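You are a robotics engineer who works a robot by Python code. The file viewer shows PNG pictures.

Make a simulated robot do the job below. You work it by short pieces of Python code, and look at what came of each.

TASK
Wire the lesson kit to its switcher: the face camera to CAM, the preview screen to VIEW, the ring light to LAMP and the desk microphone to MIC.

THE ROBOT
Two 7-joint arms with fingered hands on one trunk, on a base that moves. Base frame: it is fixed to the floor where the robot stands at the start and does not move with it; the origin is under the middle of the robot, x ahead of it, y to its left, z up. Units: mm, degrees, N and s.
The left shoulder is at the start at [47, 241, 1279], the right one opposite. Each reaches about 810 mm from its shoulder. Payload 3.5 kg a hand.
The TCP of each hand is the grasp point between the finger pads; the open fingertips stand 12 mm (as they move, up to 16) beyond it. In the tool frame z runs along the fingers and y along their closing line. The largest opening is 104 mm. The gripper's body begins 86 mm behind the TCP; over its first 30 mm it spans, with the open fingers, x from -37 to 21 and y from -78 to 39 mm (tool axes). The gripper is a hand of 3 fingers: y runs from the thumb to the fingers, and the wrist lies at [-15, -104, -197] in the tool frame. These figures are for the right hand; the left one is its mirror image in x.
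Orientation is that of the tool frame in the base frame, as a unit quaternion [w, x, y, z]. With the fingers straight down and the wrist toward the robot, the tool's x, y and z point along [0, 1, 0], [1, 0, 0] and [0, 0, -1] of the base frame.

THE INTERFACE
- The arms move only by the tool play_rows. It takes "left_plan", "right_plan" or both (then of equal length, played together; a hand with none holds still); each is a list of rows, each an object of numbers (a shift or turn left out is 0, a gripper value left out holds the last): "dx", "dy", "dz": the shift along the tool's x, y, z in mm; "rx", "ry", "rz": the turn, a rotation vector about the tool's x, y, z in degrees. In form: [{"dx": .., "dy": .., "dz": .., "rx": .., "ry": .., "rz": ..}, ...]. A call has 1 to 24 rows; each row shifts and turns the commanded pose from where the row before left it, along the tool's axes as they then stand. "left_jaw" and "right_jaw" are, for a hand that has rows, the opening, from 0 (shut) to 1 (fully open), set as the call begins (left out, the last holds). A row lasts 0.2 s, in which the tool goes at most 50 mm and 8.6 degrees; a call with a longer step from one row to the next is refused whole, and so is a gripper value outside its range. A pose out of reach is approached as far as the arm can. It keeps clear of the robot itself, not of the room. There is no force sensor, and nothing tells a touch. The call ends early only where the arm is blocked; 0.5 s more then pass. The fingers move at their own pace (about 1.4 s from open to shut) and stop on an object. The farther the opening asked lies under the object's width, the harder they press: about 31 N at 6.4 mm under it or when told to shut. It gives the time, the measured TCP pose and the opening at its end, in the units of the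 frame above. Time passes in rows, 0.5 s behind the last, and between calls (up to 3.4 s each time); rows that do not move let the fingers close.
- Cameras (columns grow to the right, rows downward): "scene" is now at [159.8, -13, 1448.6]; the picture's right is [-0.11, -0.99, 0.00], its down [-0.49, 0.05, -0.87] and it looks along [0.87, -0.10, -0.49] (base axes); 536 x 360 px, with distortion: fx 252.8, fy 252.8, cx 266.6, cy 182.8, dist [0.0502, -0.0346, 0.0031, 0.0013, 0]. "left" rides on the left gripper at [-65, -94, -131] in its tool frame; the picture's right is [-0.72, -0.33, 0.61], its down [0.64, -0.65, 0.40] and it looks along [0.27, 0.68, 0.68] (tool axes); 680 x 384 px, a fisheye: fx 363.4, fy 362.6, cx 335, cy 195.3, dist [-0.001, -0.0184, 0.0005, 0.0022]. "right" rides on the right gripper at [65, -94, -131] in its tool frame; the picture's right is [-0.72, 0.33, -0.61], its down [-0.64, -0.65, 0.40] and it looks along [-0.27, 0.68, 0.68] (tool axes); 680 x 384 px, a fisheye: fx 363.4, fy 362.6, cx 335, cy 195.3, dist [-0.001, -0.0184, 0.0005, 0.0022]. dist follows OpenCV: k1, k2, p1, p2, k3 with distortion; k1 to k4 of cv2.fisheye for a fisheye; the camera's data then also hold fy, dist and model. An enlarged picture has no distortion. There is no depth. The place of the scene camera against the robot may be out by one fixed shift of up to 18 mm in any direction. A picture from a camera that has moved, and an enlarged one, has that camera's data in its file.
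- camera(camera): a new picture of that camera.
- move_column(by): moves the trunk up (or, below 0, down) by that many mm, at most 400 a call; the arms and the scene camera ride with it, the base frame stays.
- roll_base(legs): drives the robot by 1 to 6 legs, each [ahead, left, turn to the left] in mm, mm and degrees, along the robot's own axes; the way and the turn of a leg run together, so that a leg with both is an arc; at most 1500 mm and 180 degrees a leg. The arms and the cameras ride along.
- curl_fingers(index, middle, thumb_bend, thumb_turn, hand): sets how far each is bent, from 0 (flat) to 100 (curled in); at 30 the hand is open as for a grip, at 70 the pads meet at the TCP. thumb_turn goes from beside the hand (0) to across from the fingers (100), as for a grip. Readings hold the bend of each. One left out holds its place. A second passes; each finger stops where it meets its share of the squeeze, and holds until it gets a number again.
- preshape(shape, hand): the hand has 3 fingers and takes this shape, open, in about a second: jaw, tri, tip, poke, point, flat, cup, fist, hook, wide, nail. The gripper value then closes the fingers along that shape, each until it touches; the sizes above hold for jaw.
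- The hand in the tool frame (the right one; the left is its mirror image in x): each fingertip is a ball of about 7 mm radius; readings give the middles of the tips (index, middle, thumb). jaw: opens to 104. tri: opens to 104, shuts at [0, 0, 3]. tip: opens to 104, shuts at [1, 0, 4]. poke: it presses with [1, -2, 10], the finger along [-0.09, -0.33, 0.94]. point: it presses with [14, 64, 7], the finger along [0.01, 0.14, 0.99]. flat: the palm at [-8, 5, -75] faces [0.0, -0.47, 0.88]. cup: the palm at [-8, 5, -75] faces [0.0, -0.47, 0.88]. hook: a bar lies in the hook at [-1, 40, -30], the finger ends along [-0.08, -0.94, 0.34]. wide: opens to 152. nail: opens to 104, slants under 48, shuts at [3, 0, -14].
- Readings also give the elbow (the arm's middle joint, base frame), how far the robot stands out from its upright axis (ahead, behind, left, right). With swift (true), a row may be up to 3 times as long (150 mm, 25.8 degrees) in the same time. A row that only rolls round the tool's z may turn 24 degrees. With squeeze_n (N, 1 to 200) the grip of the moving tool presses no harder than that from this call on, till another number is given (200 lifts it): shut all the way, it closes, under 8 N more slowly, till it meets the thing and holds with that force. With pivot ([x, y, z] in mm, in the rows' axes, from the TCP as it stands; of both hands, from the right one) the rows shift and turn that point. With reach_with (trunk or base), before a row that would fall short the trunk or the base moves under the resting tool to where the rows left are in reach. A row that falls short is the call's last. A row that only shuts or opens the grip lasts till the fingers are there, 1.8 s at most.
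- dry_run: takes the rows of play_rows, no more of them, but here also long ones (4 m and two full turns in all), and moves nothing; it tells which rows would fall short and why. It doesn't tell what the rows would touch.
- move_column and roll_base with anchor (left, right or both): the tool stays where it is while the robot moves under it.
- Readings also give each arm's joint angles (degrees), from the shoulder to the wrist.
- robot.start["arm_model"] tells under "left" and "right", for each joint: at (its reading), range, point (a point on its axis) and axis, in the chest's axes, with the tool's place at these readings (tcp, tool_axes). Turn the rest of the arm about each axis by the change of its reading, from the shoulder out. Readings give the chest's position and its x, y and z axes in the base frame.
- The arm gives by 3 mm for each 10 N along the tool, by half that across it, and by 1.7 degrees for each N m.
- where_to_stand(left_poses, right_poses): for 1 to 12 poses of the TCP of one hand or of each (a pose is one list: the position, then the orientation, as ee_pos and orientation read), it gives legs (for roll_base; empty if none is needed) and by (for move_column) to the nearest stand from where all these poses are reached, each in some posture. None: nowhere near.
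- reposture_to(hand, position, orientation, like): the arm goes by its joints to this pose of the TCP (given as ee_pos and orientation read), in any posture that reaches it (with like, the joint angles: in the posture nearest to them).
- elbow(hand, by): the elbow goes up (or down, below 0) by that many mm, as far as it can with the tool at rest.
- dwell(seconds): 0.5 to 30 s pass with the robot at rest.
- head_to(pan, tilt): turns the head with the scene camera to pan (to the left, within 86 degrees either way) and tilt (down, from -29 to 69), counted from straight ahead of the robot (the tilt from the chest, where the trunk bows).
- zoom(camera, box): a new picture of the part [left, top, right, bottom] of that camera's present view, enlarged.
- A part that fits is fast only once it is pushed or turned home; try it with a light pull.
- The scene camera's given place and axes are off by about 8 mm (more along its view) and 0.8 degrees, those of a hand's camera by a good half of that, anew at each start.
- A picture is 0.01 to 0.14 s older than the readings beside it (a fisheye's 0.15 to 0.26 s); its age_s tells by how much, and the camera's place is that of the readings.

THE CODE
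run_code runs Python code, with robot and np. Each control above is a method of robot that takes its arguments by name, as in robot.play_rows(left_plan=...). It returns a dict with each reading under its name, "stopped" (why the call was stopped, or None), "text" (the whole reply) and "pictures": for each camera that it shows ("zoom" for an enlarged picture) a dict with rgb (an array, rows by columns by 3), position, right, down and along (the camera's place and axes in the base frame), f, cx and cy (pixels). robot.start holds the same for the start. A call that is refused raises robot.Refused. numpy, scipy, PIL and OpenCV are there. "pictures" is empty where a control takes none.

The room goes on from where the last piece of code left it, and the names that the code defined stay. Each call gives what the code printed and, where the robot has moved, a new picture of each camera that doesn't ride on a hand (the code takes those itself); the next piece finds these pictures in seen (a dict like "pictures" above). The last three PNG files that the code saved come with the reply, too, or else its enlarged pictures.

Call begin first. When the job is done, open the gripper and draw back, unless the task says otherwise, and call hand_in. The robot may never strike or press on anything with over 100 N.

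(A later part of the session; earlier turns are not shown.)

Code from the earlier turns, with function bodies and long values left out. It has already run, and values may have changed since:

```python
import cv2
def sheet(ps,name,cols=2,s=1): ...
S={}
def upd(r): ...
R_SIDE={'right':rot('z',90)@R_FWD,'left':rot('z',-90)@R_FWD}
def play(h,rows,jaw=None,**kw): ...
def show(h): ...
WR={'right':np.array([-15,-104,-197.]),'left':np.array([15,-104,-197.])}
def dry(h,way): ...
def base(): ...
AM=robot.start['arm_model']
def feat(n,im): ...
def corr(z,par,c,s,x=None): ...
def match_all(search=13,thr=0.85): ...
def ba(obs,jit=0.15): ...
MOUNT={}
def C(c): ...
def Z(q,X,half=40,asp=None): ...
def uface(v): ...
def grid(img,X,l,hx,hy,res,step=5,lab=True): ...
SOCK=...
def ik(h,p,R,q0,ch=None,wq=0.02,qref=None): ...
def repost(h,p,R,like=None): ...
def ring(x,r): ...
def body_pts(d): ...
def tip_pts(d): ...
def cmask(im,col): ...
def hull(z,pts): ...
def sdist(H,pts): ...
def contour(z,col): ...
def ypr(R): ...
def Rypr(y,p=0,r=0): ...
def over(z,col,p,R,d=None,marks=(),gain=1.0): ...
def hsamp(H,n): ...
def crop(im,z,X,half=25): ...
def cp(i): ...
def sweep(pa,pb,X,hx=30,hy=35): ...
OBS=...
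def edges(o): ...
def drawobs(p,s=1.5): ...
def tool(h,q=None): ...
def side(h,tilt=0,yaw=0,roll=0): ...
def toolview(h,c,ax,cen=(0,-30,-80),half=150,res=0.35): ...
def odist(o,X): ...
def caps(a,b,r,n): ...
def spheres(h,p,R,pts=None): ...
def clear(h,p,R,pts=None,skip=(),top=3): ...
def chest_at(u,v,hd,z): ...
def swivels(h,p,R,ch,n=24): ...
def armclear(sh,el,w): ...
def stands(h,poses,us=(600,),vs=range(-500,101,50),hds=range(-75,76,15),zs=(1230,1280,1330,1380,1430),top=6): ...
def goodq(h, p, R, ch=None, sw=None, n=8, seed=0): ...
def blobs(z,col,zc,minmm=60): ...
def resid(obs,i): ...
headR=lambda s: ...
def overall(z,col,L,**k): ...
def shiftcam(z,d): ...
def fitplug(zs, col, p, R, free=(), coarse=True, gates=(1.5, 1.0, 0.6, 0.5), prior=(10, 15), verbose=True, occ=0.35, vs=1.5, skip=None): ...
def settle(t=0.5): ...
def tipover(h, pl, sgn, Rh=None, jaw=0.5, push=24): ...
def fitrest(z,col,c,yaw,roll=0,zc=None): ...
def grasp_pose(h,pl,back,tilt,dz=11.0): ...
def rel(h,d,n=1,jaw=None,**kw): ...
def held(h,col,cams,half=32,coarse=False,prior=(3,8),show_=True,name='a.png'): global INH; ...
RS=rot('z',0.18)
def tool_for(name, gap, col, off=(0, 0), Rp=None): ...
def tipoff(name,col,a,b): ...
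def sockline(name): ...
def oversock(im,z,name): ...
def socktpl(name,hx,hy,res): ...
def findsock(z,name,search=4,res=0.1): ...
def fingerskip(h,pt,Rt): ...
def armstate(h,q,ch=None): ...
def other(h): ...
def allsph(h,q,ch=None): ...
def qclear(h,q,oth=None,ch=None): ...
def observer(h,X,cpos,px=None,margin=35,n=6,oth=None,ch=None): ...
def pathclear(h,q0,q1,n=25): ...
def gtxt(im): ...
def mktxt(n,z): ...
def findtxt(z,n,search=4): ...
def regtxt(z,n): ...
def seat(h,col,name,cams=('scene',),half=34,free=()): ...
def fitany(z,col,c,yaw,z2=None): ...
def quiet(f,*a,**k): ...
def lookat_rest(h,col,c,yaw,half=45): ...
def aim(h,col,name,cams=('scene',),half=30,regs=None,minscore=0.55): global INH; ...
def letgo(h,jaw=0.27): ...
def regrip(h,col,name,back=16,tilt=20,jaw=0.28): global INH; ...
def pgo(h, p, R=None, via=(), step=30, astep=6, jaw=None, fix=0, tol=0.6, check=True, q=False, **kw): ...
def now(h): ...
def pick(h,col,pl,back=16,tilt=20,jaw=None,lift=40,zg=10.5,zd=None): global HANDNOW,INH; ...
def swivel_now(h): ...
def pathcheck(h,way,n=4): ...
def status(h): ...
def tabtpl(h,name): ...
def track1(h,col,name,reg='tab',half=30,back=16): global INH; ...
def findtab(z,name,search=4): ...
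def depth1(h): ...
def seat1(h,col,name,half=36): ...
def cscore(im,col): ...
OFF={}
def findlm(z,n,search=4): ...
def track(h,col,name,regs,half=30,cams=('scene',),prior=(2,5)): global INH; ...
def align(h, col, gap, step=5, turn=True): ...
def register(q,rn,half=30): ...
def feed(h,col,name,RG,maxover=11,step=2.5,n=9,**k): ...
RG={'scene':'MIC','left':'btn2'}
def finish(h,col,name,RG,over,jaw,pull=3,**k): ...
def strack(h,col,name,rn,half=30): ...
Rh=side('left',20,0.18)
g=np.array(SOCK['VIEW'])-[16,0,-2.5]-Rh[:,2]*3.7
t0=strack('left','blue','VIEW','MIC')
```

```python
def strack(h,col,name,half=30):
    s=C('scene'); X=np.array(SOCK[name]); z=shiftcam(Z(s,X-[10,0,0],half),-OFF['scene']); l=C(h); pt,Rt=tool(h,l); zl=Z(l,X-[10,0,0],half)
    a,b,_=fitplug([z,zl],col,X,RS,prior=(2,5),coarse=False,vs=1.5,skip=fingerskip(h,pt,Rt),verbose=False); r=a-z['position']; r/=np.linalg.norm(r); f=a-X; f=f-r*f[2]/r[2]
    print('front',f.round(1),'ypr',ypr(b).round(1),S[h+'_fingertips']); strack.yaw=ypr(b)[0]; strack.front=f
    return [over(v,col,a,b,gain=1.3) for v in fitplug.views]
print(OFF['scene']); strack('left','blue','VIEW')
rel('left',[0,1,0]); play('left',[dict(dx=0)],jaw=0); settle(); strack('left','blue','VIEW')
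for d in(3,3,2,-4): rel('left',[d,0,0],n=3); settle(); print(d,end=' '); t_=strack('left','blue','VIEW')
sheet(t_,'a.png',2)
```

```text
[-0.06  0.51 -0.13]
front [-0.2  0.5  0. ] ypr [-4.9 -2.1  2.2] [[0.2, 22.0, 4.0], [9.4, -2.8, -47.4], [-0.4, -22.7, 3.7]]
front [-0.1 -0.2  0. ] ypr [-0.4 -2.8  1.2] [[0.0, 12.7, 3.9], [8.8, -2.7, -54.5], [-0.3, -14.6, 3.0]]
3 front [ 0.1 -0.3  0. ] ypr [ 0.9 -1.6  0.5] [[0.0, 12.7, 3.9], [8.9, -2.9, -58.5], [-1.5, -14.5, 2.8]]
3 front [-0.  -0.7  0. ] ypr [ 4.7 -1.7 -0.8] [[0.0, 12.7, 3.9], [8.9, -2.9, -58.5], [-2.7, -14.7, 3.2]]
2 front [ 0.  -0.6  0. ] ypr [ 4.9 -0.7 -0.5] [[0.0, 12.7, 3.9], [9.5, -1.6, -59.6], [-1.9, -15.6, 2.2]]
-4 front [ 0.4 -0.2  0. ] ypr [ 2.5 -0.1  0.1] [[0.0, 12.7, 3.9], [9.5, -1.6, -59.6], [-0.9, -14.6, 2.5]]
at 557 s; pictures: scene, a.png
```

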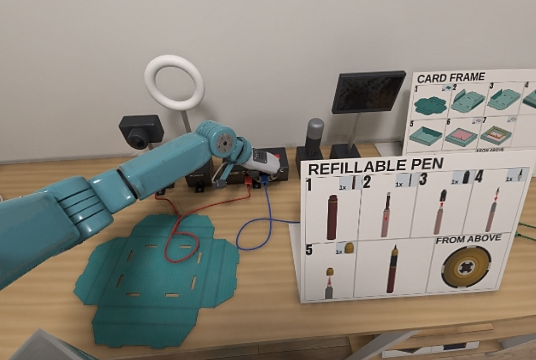

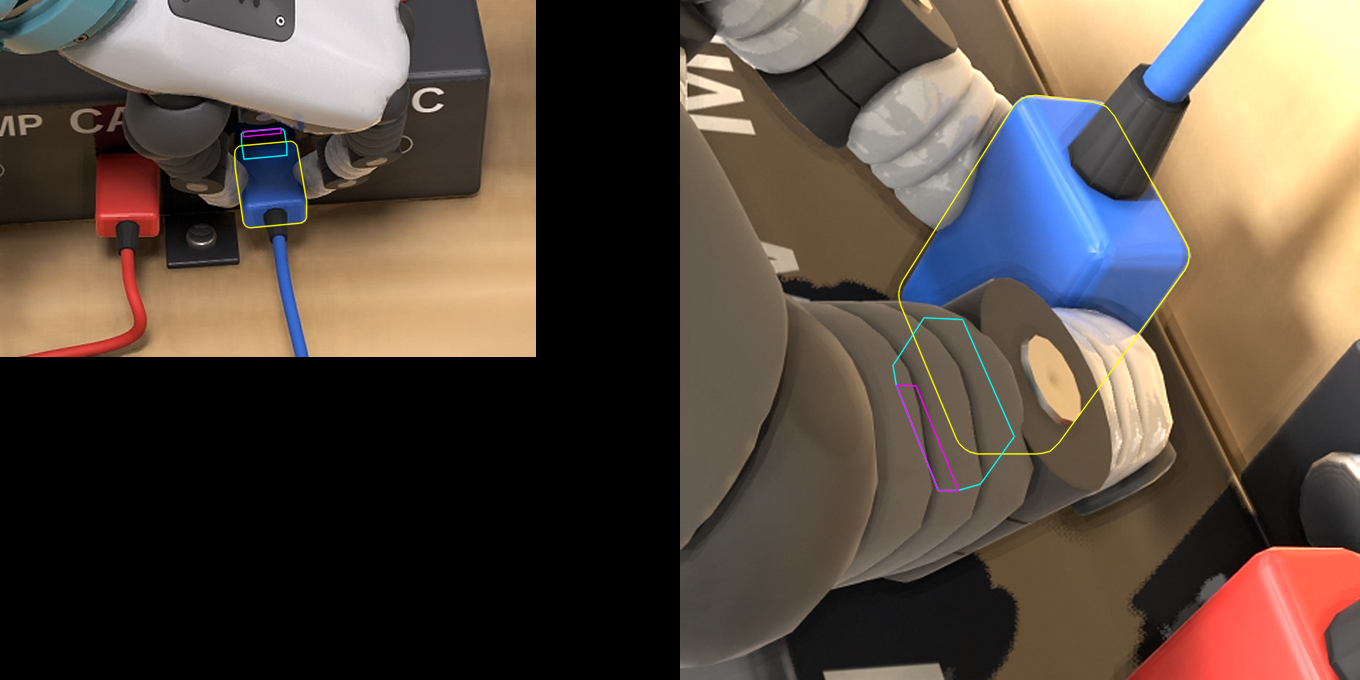

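```python
rel('left',[-2.5,0.3,0],n=2); settle(); strack('left','blue','VIEW')
play('left',[dict(dx=0)],jaw=0.26); settle(); strack('left','blue','VIEW')
rel('left',[-8,0,28],n=5); rel('left',[-25,0,25],n=4)
pgo('left',[1190,125,945],side('left',10,25),step=20); settle(0.5)
sheet(seat('left','blue','VIEW'),'a.png',2)
```

```text
front [ 0.3 -0.2  0. ] ypr [-0.  -0.5  0.4] [[0.0, 12.7, 3.9], [9.5, -1.6, -59.6], [-0.3, -15.0, 2.5]]
front [ 0.2 -0.2  0. ] ypr [0.3 0.3 0.8] [[0.1, 19.4, 4.3], [8.9, -4.3, -47.1], [0.0, -22.5, 3.3]]
left at [1190.16  124.06  945.94] err [-0.16  0.94 -0.94] [-0.36 -0.31 -0.23] w 27.2 elbow [ 974.  438. 1129.] q [ 19.  54. -24. 110.  50. -59.  -7.]
VIEW label off [-0.05 -0.2 ] 0.94
VIEW label off [0.4 0.1] 0.99
blue p [1267.39   19.79  881.05] ypr [0.94 0.48 1.48] n [109, 111] rms [0.09, 0.22] shift [-0.03  0.01 -0.03] {}
front - socket [-0.65  0.09  0.55]
at 566 s; pictures: scene, a.png
```

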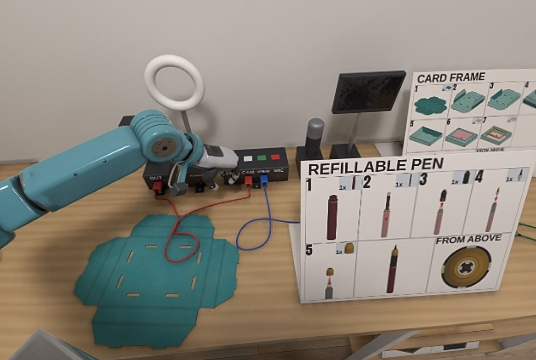

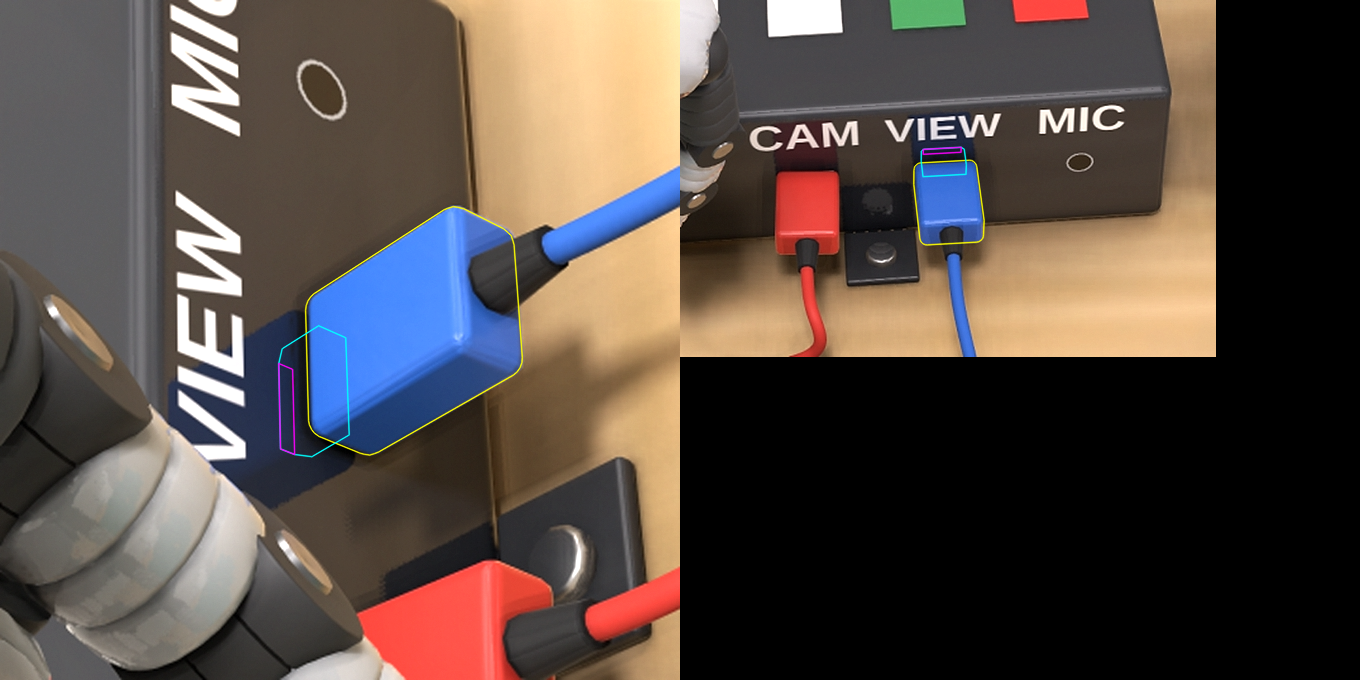

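```python
import inspect
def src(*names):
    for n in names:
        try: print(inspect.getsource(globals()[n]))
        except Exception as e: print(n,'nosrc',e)
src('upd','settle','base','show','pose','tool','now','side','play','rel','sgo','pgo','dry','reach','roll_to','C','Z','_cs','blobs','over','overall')
```

```text
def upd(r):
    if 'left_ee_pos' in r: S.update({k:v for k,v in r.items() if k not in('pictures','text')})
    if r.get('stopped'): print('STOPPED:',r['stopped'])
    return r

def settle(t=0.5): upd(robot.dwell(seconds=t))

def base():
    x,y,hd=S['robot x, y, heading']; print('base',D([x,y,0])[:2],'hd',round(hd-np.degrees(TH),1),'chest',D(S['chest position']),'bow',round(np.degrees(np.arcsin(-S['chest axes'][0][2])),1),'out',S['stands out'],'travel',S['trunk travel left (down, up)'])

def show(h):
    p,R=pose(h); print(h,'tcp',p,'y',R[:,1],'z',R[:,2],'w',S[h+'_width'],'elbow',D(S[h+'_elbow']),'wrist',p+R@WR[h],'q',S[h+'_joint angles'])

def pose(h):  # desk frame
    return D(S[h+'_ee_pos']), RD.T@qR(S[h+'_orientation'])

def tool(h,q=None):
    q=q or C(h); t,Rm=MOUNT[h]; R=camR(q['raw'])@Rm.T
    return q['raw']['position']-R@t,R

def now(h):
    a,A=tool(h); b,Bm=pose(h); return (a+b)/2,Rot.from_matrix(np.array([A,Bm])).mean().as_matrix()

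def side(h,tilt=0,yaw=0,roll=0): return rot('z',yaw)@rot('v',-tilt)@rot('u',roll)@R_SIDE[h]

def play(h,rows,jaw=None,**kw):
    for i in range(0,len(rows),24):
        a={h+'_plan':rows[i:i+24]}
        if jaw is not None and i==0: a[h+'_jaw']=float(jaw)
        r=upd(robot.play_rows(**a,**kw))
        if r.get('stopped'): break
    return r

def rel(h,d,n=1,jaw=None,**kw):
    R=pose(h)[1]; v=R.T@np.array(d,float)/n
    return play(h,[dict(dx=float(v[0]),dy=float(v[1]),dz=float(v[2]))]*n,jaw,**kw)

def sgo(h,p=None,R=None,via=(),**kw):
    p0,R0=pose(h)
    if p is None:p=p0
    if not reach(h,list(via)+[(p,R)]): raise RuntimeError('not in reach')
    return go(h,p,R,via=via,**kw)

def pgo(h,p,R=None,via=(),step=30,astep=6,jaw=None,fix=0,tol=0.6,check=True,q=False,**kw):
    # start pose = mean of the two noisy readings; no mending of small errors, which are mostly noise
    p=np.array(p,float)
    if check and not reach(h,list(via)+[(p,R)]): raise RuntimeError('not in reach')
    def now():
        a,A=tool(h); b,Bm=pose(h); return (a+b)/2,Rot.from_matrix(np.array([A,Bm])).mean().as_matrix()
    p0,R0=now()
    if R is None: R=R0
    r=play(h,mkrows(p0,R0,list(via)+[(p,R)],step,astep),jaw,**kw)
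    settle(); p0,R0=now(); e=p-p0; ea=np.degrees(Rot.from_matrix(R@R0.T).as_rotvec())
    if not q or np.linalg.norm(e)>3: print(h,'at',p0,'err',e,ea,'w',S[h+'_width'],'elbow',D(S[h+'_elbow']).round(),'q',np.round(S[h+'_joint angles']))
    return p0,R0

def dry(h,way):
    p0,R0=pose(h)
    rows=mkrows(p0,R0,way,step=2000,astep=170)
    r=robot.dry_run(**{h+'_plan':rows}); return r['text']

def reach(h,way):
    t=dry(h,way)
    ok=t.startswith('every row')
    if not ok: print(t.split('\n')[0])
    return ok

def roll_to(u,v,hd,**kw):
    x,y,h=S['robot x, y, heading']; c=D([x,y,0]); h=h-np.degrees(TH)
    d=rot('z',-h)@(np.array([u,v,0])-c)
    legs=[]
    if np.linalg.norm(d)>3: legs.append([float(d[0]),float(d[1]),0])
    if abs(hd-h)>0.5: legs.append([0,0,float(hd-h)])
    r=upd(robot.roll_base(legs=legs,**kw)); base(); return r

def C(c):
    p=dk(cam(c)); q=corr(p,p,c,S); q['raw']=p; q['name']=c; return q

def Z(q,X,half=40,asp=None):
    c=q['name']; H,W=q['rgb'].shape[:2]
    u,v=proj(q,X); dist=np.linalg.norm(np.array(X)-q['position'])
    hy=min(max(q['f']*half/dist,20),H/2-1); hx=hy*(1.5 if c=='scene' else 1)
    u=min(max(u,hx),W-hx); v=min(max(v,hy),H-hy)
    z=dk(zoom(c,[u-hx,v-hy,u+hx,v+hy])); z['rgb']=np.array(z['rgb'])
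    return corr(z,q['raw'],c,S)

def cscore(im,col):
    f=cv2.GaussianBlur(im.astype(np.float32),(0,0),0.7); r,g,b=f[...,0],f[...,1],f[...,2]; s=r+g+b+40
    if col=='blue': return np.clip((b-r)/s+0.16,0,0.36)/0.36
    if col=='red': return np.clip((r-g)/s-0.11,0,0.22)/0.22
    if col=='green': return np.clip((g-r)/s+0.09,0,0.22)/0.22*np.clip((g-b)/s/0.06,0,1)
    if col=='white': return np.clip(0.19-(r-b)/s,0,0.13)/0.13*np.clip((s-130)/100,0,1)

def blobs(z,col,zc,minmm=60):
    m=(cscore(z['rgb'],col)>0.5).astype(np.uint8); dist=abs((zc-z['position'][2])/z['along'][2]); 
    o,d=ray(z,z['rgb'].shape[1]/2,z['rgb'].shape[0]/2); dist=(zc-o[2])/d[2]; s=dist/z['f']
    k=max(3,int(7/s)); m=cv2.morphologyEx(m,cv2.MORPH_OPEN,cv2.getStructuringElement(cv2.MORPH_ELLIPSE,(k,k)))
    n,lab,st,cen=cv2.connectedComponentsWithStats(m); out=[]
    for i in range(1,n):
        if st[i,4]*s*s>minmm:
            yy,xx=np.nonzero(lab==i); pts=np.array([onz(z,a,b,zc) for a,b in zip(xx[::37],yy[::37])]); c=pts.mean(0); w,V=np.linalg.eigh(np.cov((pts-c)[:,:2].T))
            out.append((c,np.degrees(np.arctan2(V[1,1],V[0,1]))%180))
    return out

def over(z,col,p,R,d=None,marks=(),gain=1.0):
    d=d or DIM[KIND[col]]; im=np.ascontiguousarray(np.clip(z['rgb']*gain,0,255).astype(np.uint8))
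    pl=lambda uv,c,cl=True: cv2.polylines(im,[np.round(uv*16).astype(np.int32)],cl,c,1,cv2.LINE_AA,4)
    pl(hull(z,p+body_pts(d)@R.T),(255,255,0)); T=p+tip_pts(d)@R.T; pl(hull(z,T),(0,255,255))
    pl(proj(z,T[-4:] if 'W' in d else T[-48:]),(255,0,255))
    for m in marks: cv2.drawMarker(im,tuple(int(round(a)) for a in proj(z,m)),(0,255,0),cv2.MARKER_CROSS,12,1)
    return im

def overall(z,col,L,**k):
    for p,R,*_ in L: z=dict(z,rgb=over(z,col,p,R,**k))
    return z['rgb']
at 566 s; pictures: none, as the robot has not moved
```

```python
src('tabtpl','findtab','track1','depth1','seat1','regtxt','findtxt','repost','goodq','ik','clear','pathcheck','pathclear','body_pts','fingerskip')
print(OBS.keys() if hasattr(OBS,'keys') else len(OBS)); print(SOCK); print(OFF); print(RS)
q=C('scene'); sheet([cv2.resize(q['rgb'],None,fx=2,fy=2,interpolation=cv2.INTER_CUBIC)],'a.png',1)
```

```text
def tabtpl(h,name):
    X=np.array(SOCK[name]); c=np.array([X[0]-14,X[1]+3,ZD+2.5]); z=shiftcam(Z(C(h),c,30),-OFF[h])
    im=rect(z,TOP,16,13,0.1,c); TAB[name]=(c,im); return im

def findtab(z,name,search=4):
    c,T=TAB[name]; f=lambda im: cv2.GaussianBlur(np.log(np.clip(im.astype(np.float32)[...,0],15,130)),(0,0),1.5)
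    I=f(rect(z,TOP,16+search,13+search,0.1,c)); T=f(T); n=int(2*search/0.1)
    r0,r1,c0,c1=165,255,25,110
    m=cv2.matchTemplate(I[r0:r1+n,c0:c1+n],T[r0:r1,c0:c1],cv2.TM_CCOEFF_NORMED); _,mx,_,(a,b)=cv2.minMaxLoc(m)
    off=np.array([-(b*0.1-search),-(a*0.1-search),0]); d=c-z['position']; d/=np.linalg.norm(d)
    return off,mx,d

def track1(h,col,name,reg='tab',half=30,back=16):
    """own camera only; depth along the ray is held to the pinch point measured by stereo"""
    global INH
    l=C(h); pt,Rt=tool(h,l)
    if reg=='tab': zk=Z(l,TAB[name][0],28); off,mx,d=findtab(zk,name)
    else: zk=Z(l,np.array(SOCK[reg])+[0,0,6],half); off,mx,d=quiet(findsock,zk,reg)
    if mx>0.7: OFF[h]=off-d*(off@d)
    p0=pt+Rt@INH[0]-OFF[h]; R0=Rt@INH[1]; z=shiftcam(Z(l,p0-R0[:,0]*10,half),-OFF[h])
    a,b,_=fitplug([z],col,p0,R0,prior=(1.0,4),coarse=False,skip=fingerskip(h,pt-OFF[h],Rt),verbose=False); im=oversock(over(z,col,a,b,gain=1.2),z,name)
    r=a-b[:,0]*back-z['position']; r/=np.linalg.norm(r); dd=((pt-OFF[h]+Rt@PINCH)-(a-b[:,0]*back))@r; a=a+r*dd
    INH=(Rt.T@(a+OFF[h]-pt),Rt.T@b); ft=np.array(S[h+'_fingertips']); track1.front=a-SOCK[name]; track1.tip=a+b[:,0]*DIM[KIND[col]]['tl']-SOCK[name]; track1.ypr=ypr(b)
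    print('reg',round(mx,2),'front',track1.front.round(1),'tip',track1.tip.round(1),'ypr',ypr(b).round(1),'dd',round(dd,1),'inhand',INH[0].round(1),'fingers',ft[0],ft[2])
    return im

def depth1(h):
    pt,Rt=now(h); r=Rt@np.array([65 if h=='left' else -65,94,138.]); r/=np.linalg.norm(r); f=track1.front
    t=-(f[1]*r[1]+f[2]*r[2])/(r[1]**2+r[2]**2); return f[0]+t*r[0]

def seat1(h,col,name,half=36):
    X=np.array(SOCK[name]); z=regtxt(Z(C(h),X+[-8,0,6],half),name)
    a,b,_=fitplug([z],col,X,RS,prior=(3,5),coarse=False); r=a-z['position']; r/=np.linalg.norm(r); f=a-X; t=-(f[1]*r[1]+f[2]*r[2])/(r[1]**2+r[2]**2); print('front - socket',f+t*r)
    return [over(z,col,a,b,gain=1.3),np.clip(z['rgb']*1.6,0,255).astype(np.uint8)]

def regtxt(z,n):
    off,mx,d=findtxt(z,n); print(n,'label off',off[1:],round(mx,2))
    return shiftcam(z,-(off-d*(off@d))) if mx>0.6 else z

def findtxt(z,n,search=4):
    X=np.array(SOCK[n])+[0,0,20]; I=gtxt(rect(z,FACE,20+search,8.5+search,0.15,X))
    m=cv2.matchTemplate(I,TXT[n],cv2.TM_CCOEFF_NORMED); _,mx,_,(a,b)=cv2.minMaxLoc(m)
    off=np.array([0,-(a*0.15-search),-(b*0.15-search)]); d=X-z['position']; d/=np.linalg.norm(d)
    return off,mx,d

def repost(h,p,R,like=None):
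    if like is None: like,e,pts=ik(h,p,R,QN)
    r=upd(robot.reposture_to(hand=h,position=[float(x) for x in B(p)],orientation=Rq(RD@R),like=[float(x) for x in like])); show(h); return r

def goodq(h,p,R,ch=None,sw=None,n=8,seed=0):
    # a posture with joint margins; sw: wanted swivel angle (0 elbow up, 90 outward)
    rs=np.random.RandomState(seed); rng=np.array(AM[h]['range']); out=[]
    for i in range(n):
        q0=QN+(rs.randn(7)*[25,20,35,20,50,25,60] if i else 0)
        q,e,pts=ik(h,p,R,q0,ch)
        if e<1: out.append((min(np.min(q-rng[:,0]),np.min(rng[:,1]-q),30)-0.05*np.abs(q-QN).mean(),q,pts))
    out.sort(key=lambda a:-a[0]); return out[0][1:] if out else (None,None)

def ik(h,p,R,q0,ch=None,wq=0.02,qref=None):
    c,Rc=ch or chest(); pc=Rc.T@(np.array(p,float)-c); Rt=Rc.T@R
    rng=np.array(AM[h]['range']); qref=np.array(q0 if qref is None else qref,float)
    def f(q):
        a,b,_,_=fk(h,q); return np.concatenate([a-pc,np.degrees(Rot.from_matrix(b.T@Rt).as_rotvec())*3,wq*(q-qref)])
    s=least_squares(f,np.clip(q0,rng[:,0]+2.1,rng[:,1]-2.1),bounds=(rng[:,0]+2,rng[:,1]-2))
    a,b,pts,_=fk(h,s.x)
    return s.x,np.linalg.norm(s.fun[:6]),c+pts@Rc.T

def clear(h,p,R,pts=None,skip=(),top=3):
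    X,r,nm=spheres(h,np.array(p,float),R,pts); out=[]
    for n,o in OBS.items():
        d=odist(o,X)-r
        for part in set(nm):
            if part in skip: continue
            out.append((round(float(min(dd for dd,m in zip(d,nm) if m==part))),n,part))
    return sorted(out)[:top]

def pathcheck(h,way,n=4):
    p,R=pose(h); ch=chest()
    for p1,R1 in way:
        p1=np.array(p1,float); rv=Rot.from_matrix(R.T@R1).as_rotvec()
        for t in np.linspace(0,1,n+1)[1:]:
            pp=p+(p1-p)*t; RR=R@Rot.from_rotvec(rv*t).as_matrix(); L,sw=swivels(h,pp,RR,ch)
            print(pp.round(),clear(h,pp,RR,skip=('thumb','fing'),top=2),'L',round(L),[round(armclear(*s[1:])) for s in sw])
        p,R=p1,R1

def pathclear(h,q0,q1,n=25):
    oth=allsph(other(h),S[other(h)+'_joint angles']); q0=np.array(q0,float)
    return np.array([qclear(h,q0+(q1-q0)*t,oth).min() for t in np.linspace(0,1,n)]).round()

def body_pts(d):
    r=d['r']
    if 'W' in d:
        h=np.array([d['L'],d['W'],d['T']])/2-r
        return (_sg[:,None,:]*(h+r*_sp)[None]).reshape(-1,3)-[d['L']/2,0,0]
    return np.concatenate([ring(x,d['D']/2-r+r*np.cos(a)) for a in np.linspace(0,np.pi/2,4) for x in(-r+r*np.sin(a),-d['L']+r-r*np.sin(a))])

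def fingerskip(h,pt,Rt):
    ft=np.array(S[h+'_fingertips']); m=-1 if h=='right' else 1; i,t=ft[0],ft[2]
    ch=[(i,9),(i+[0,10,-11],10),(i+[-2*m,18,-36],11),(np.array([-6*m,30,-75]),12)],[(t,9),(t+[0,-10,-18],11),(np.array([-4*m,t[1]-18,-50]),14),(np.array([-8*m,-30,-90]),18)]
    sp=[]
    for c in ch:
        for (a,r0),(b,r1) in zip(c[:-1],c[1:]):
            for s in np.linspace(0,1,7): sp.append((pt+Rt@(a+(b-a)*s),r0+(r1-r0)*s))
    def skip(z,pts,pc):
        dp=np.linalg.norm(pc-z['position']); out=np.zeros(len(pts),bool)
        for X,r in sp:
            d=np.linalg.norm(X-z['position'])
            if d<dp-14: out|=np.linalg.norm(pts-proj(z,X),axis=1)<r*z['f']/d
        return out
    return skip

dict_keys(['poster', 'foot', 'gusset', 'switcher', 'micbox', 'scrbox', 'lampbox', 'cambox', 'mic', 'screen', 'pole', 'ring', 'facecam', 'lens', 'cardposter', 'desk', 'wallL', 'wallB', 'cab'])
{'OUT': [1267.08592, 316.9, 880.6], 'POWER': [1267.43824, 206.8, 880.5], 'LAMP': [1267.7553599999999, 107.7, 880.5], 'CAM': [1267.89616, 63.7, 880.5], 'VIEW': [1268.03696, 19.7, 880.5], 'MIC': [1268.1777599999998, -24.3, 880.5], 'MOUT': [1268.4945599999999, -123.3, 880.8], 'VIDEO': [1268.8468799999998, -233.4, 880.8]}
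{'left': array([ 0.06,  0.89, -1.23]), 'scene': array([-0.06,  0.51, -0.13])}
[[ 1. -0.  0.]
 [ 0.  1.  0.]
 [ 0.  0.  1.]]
at 566 s; pictures: a.png
```

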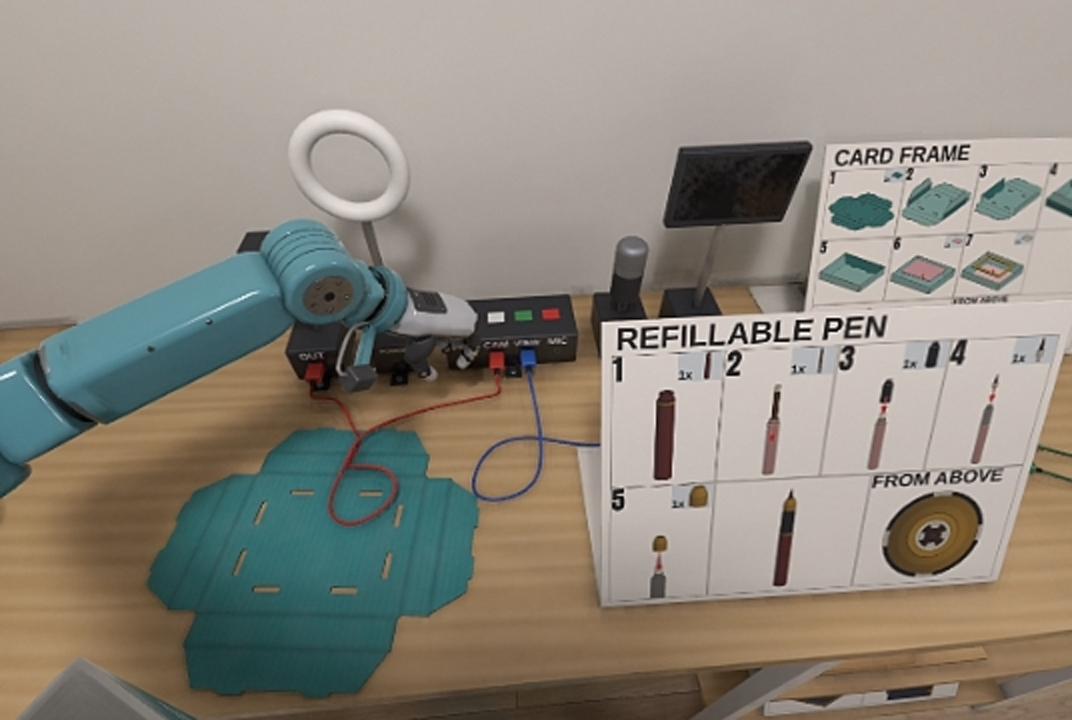

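```python
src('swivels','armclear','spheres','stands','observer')
r=upd(robot.head_to(pan=75,tilt=40)); base(); show('left')
q=C('scene'); z=Z(q,[1130,680,855],130); sheet([cv2.resize(q['rgb'],None,fx=2,fy=2,interpolation=cv2.INTER_CUBIC),z['rgb']],'a.png',1)
```

```text
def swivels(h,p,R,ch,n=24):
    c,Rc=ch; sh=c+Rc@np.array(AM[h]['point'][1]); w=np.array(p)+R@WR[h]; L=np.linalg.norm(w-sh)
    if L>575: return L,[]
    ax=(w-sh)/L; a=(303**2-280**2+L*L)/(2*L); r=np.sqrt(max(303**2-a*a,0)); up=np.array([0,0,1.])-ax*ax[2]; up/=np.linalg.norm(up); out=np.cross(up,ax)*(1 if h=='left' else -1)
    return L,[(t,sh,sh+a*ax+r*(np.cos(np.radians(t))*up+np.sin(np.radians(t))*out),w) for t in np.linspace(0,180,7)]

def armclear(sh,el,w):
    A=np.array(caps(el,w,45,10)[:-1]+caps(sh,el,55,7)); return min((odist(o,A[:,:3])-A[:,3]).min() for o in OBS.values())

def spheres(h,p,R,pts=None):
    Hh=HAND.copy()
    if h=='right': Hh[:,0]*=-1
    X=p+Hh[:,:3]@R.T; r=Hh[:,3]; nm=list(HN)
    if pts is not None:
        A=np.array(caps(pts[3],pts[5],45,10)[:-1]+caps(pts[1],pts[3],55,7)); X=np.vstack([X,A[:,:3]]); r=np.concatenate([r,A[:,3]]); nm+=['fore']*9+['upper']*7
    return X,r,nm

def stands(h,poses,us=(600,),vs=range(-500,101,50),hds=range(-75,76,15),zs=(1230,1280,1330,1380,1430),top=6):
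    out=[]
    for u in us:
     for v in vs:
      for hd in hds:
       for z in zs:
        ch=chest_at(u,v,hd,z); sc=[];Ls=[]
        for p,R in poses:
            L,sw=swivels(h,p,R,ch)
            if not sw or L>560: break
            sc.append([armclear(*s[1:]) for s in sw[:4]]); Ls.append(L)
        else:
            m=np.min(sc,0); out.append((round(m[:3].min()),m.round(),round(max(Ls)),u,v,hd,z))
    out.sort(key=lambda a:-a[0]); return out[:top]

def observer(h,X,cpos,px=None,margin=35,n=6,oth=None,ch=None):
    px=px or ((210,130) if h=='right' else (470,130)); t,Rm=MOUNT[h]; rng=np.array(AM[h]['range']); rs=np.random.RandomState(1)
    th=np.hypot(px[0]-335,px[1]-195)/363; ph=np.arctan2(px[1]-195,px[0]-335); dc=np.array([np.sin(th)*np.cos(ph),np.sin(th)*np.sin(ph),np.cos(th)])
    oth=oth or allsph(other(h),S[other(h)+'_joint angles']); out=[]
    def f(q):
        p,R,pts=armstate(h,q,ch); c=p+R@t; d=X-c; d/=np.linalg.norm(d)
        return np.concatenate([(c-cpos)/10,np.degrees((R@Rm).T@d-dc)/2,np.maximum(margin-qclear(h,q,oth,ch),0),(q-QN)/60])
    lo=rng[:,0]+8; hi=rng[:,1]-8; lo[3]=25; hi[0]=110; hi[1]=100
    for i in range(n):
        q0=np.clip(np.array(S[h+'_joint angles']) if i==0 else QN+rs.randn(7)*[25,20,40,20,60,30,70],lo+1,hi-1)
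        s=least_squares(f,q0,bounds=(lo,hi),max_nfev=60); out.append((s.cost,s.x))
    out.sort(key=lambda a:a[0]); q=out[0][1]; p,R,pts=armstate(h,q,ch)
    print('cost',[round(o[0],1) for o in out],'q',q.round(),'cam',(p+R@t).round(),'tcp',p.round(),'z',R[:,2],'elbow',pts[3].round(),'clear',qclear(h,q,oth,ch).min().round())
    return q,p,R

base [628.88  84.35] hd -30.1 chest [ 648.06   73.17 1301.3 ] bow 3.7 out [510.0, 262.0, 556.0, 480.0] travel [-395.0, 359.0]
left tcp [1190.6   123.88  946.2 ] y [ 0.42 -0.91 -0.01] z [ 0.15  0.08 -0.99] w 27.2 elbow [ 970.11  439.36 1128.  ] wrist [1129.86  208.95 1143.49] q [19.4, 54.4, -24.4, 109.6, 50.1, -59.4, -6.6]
at 567 s; pictures: scene, a.png
```

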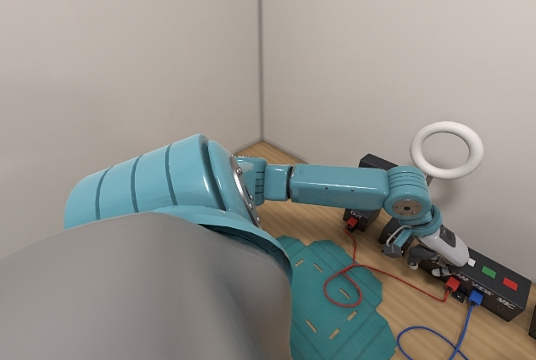

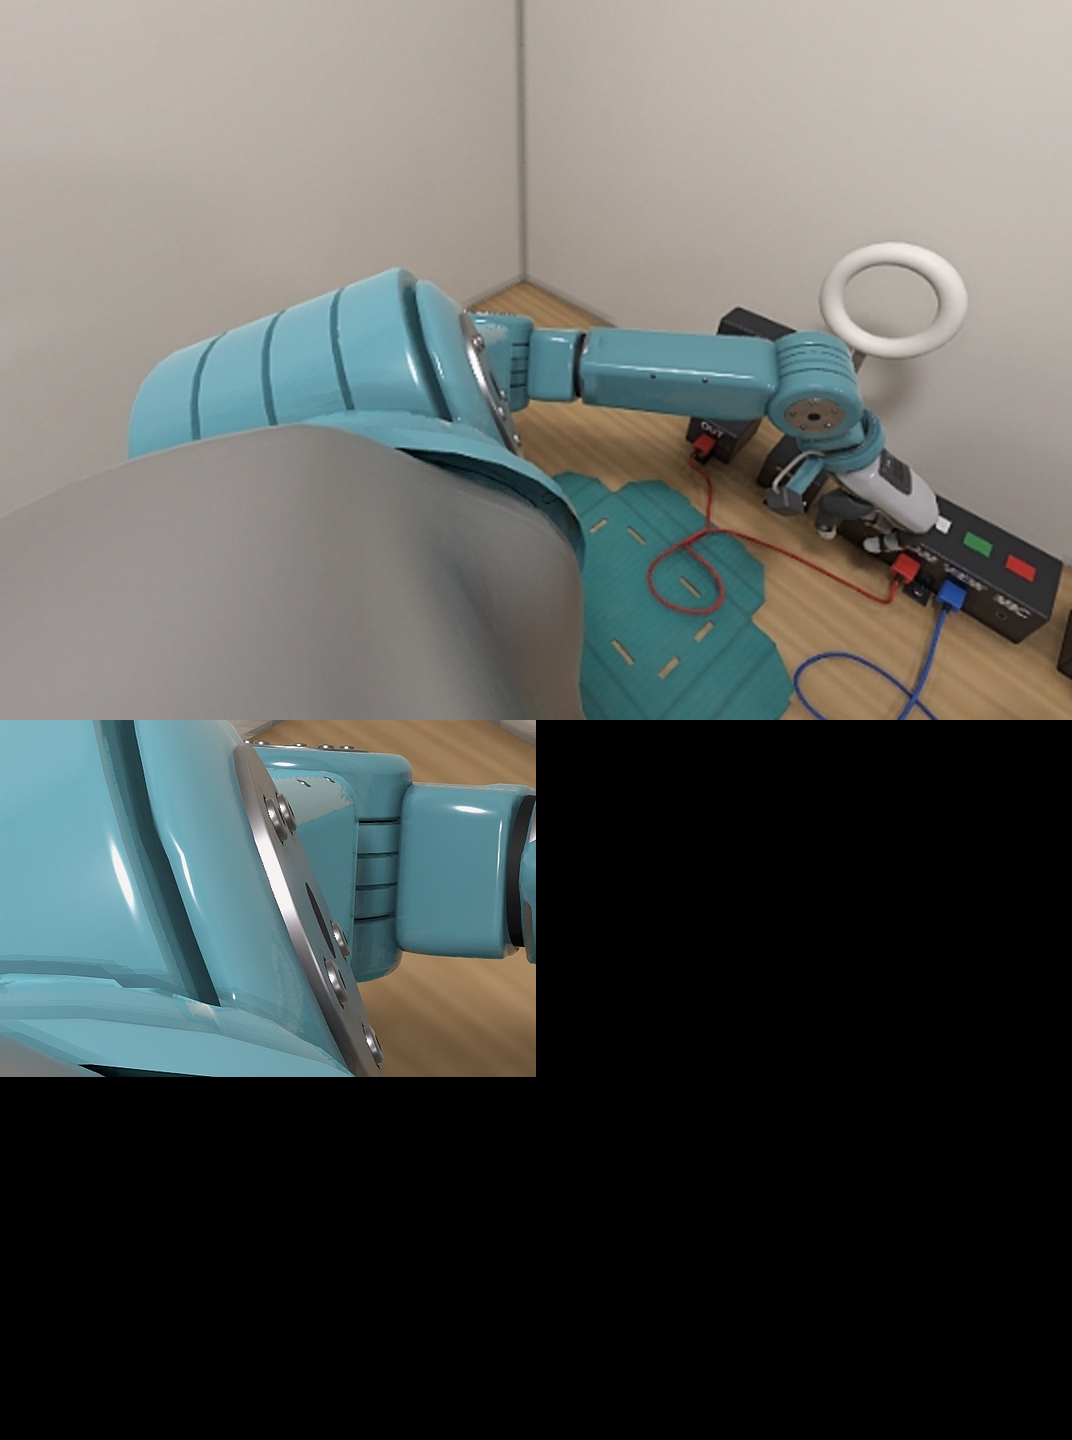

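```python
print(AM['left']['range']); print(R_SIDE, WR, MOUNT['left'][0])
r=upd(robot.head_to(pan=25,tilt=48))
for hd in(-30,-10,10):
  ch=chest_at(629,84,hd,1299)
  for yaw in(0,90,190,-90):
    for z in(960,862):
        p=np.array([1095,660,z]); R=side('left',15,yaw); q,pts=goodq('left',p,R,ch=ch)
        if q is None: print(hd,yaw,z,None); continue
        print(hd,yaw,z,q.round(),'elbow',pts[3].round(),clear('left',p,R,pts,skip=('thumb','fing'),top=2))
```

```text
[[-66.0, 170.0], [-23.0, 147.0], [-147.0, 147.0], [2.0, 144.0], [-164.0, 164.0], [-115.0, 115.0], [-172.0, 172.0]]
{'right': array([[-1.,  0.,  0.],
       [ 0.,  1.,  0.],
       [ 0.,  0., -1.]]), 'left': array([[ 1.,  0.,  0.],
       [ 0., -1.,  0.],
       [ 0.,  0., -1.]])} {'right': array([ -15., -104., -197.]), 'left': array([  15., -104., -197.])} [ -64.83  -94.78 -131.79]
-30 0 960 [ -25.   69.   53.   20.   95. -102. -146.] elbow [ 910.  534. 1214.] [(26, 'wallL', 'wrist'), (52, 'wallL', 'flange')]
-30 0 862 None
-30 90 960 [-18.  27.  80.  96.  41. -78. -41.] elbow [ 789.  455. 1057.] [(162, 'wallL', 'palm'), (163, 'wallL', 'flange')]
-30 90 862 [ 16.  21. 100.  83.  16. -77. -79.] elbow [ 901.  359. 1031.] [(70, 'desk', 'palm'), (110, 'desk', 'flange')]
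-30 190 960 [ 27.  30.  71.  78. -51. -96.  37.] elbow [ 966.  368. 1073.] [(129, 'wallL', 'palm'), (167, 'desk', 'upper')]
-30 190 862 [ 19.  29.  69.  63. -43. -86.  53.] elbow [ 939.  379. 1058.] [(70, 'desk', 'palm'), (110, 'desk', 'flange')]
-30 -90 960 None
-30 -90 862 None
-10 0 960 None
-10 0 862 None
-10 90 960 [ 14.  26.  52.  94.  23. -82. -44.] elbow [ 801.  450. 1042.] [(145, 'desk', 'upper'), (155, 'desk', 'fore')]
-10 90 862 [ 15.  19.  55.  80.  21. -67. -54.] elbow [ 802.  419. 1027.] [(70, 'desk', 'palm'), (110, 'desk', 'flange')]
-10 190 960 [  41.   24.   36.   64.  -46. -101.   51.] elbow [ 918.  415. 1098.] [(129, 'wallL', 'palm'), (168, 'desk', 'palm')]
-10 190 862 [ 39.  25.  33.  46. -41. -87.  66.] elbow [ 910.  422. 1094.] [(70, 'desk', 'palm'), (110, 'desk', 'flange')]
-10 -90 960 None
-10 -90 862 None
10 0 960 None
10 0 862 None
10 90 960 [ 32.  27.  11.  78.  24. -72. -31.] elbow [ 754.  496. 1077.] [(162, 'wallL', 'palm'), (163, 'wallL', 'flange')]
10 90 862 [ 29.  31.  -2.  63.  31. -52. -28.] elbow [ 737.  506. 1076.] [(70, 'desk', 'palm'), (110, 'desk', 'flange')]
10 190 960 None
10 190 862 None
10 -90 960 None
10 -90 862 None
at 569 s; pictures: scene
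```

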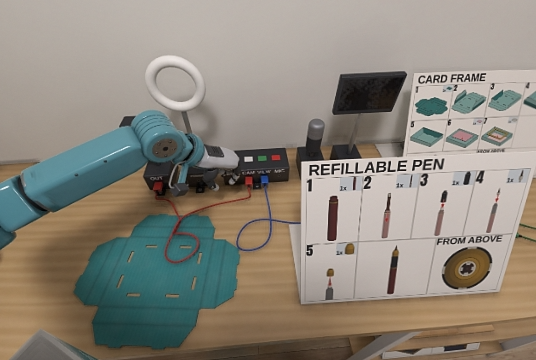

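```python
way=[(np.array([1160,130,985.]),side('left',10,30)),(np.array([1150,330,970.]),side('left',5,70)),(np.array([1140,520,950.]),side('left',5,120)),(np.array([1110,640,930.]),side('left',10,170))]
pathcheck('left',way,3); print(dry('left',way))
```

```text
[1180.  126.  959.] [(99, 'ring', 'palm'), (117, 'ring', 'flange')] L 366 [145, 144, 146, 150, 156, 135, 107]
[1170.  128.  972.] [(105, 'ring', 'palm'), (128, 'pole', 'palm')] L 349 [157, 156, 158, 162, 167, 134, 105]
[1160.  130.  985.] [(112, 'ring', 'palm'), (135, 'pole', 'palm')] L 333 [170, 168, 170, 174, 179, 134, 104]
[1157.  197.  980.] [(105, 'ring', 'palm'), (109, 'pole', 'palm')] L 314 [184, 185, 189, 195, 194, 129, 99]
[1153.  263.  975.] [(76, 'lens', 'palm'), (96, 'facecam', 'palm')] L 306 [200, 207, 209, 208, 207, 128, 98]
[1150.  330.  970.] [(66, 'lens', 'palm'), (93, 'facecam', 'palm')] L 311 [215, 220, 222, 222, 211, 133, 98]
[1147.  393.  963.] [(84, 'lens', 'palm'), (102, 'facecam', 'palm')] L 318 [224, 231, 228, 222, 215, 138, 98]
[1143.  457.  957.] [(133, 'lens', 'palm'), (139, 'facecam', 'palm')] L 335 [231, 240, 220, 221, 219, 140, 100]
[1140.  520.  950.] [(159, 'desk', 'palm'), (163, 'lens', 'cam')] L 363 [236, 245, 217, 221, 220, 142, 103]
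[1130.  560.  943.] [(147, 'lens', 'cam'), (152, 'desk', 'palm')] L 383 [229, 239, 219, 222, 218, 142, 108]
[1120.  600.  937.] [(145, 'desk', 'palm'), (150, 'lens', 'cam')] L 414 [223, 233, 221, 225, 216, 145, 117]
[1110.  640.  930.] [(138, 'desk', 'palm'), (152, 'wallL', 'palm')] L 453 [224, 233, 226, 229, 219, 155, 132]
every row is in reach
left fingertips at the last pose, as now bent (base frame): [[1242.0, 363.0, 925.0], [1232.0, 341.0, 977.0], [1225.0, 324.0, 926.0]]
at 569 s; pictures: scene
```

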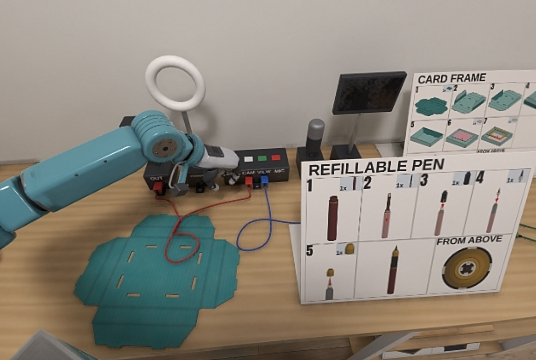

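```python
pgo('left',way[-1][0],way[-1][1],via=way[:-1],step=25,astep=6); status('left')
l=C('left'); z=Z(l,[1082,672,858],70); sheet([cv2.resize(l['rgb'],None,fx=1.5,fy=1.5,interpolation=cv2.INTER_CUBIC),z['rgb']],'a.png',1)
```

```text
left at [1110.56  641.33  928.31] err [-0.56 -1.33  1.69] [0.25 0.05 0.45] w 27.2 elbow [ 833.  506. 1113.] q [-25.  45.  46.  89.  13. -96.  71.]
clear [(137, 'desk', 'palm'), (151, 'wallL', 'palm'), (177, 'facecam', 'cam'), (178, 'desk', 'flange')] swivel 124
at 576 s; pictures: scene, a.png
```

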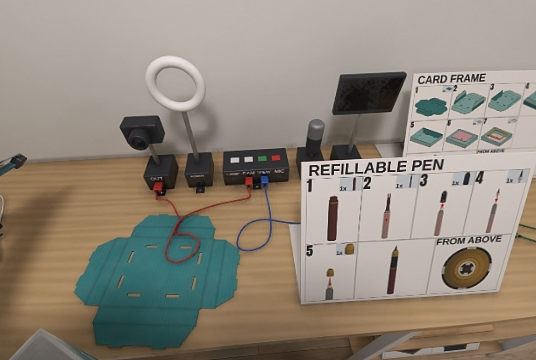

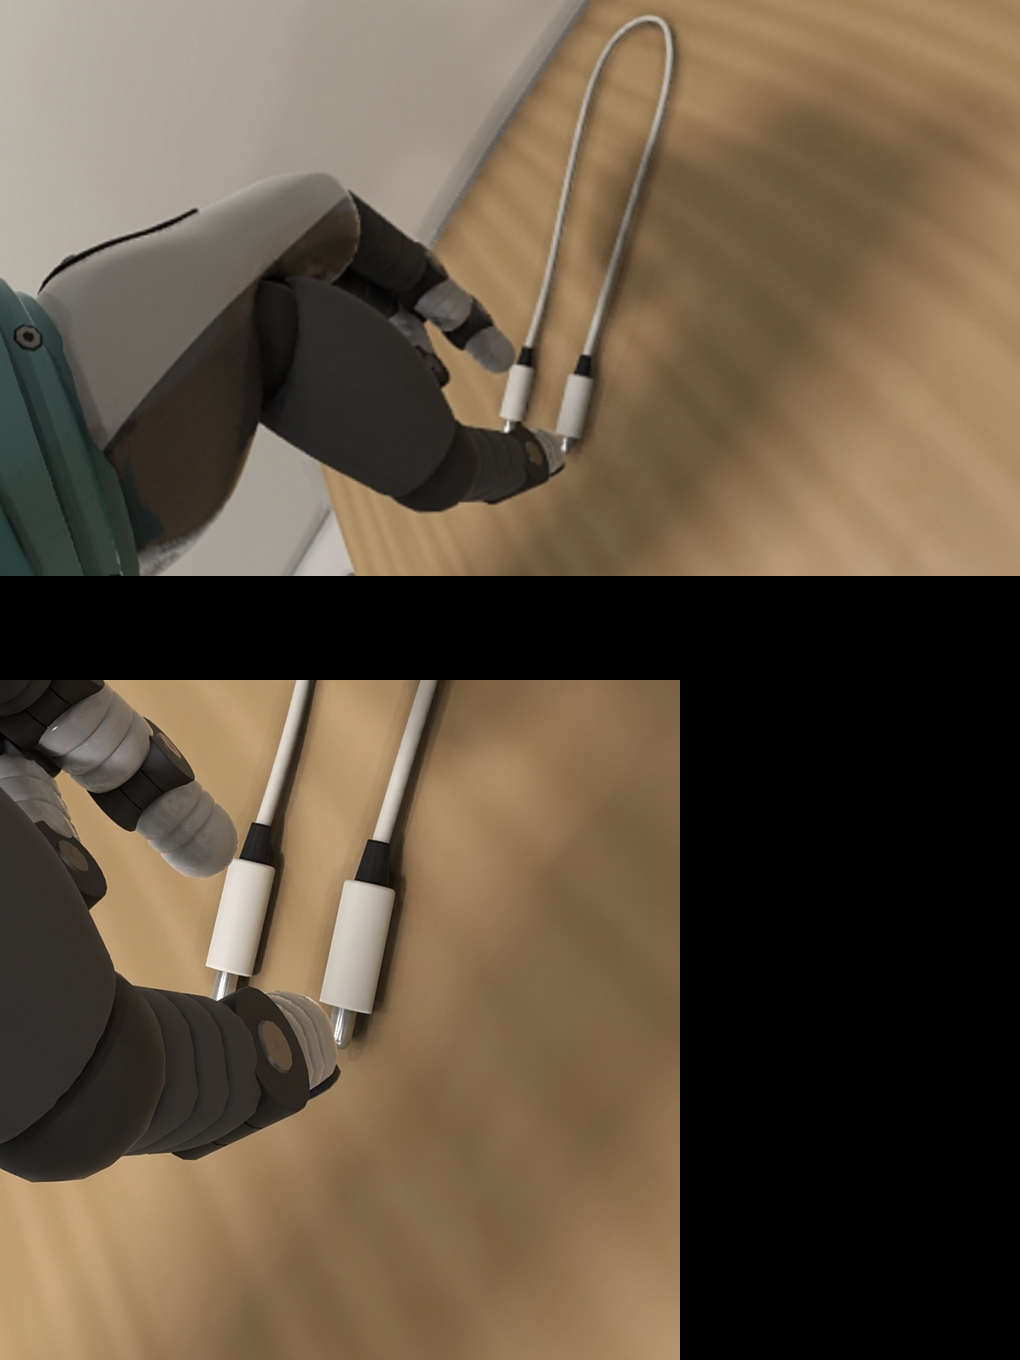

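```python
pgo('left',[1050,640,905],side('left',10,175),step=20)
l=C('left'); zA=Z(l,[1085,672,858],50); Sc=cscore(zA['rgb'],'white'); print(blobs(zA,'white',858))
sheet([zA['rgb'],np.repeat((Sc*255).astype(np.uint8)[...,None],3,2)],'a.png',2)
```

```text
left at [1051.3   640.49  904.86] err [-1.3  -0.49  0.14] [ 0.02  0.33 -0.31] w 27.2 elbow [ 783.  495. 1095.] q [-30.  36.  50.  97.   9. -97.  75.]
[(array([1074.68,  704.51,  858.  ]), np.float64(31.664258206929105)), (array([1095.47,  670.46,  858.  ]), np.float64(33.76168645881259)), (array([1026.21,  704.51,  858.  ]), np.float64(85.49815005493903))]
at 578 s; pictures: scene, a.png
```

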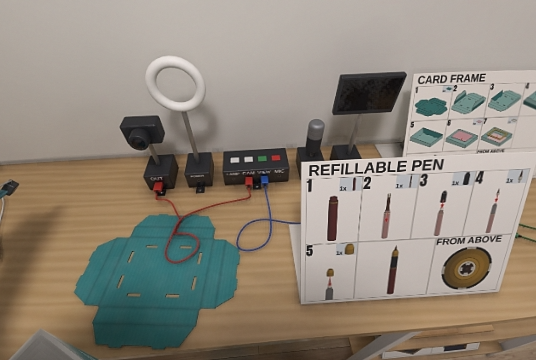

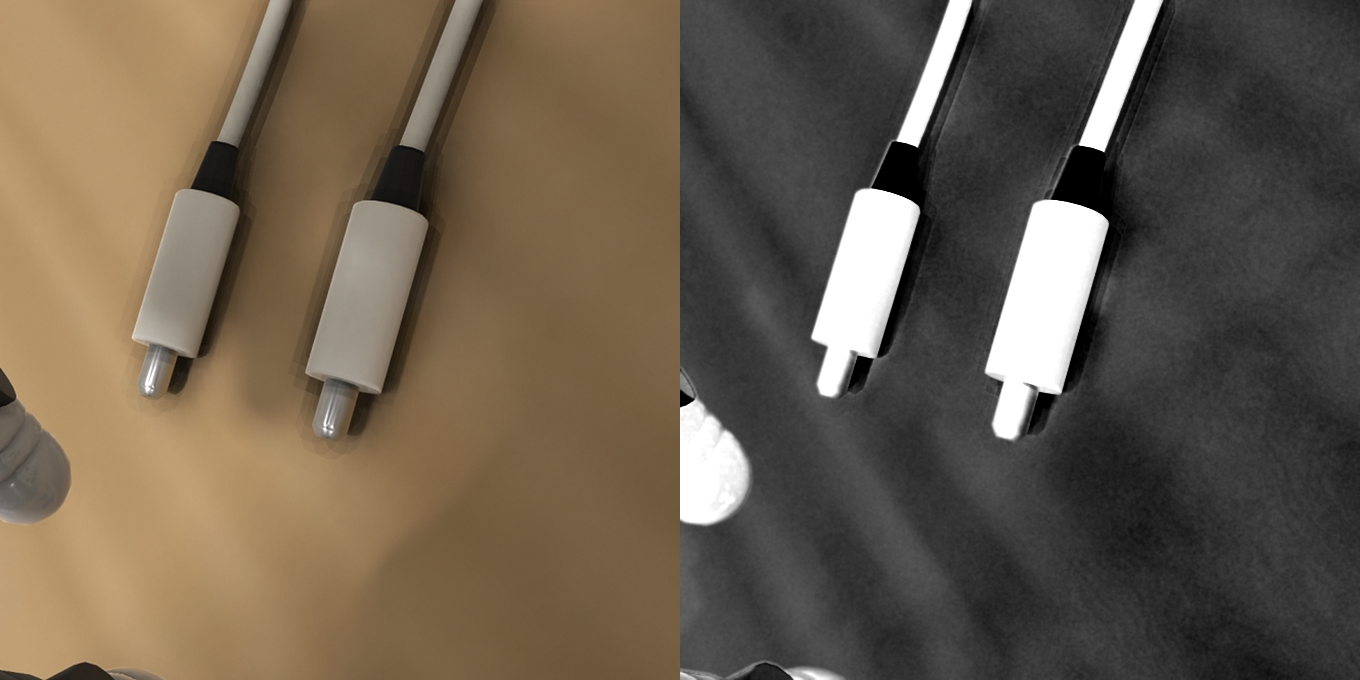

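```python
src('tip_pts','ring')
L=[]
for c in([1095.5,670.5],[1074.7,704.5]):
    a,b=fitrest(zA,'white',np.array(c),213)
    r_=fitplug([zA],'white',a,b,free=('L','D'),coarse=False,prior=(0.6,4)); L.append(r_)
im=zA['rgb']
for a,b,d in L: im=over(dict(zA,rgb=im),'white',a,b,d)
sheet([cv2.resize(im,None,fx=2,fy=2)],'a.png',1)
```

```text
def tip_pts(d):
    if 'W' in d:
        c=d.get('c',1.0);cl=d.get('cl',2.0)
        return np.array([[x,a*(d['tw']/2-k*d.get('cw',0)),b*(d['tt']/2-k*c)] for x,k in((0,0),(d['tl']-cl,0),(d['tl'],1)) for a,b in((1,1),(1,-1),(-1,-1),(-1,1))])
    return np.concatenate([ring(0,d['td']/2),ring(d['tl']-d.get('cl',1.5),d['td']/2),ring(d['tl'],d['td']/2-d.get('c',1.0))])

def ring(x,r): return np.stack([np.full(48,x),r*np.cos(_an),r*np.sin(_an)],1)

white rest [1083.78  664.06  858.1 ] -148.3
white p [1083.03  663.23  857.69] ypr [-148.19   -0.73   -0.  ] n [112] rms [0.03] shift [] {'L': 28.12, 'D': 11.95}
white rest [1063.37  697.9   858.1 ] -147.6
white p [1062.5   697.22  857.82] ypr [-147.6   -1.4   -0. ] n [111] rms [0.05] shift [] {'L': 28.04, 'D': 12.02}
at 578 s; pictures: a.png
```

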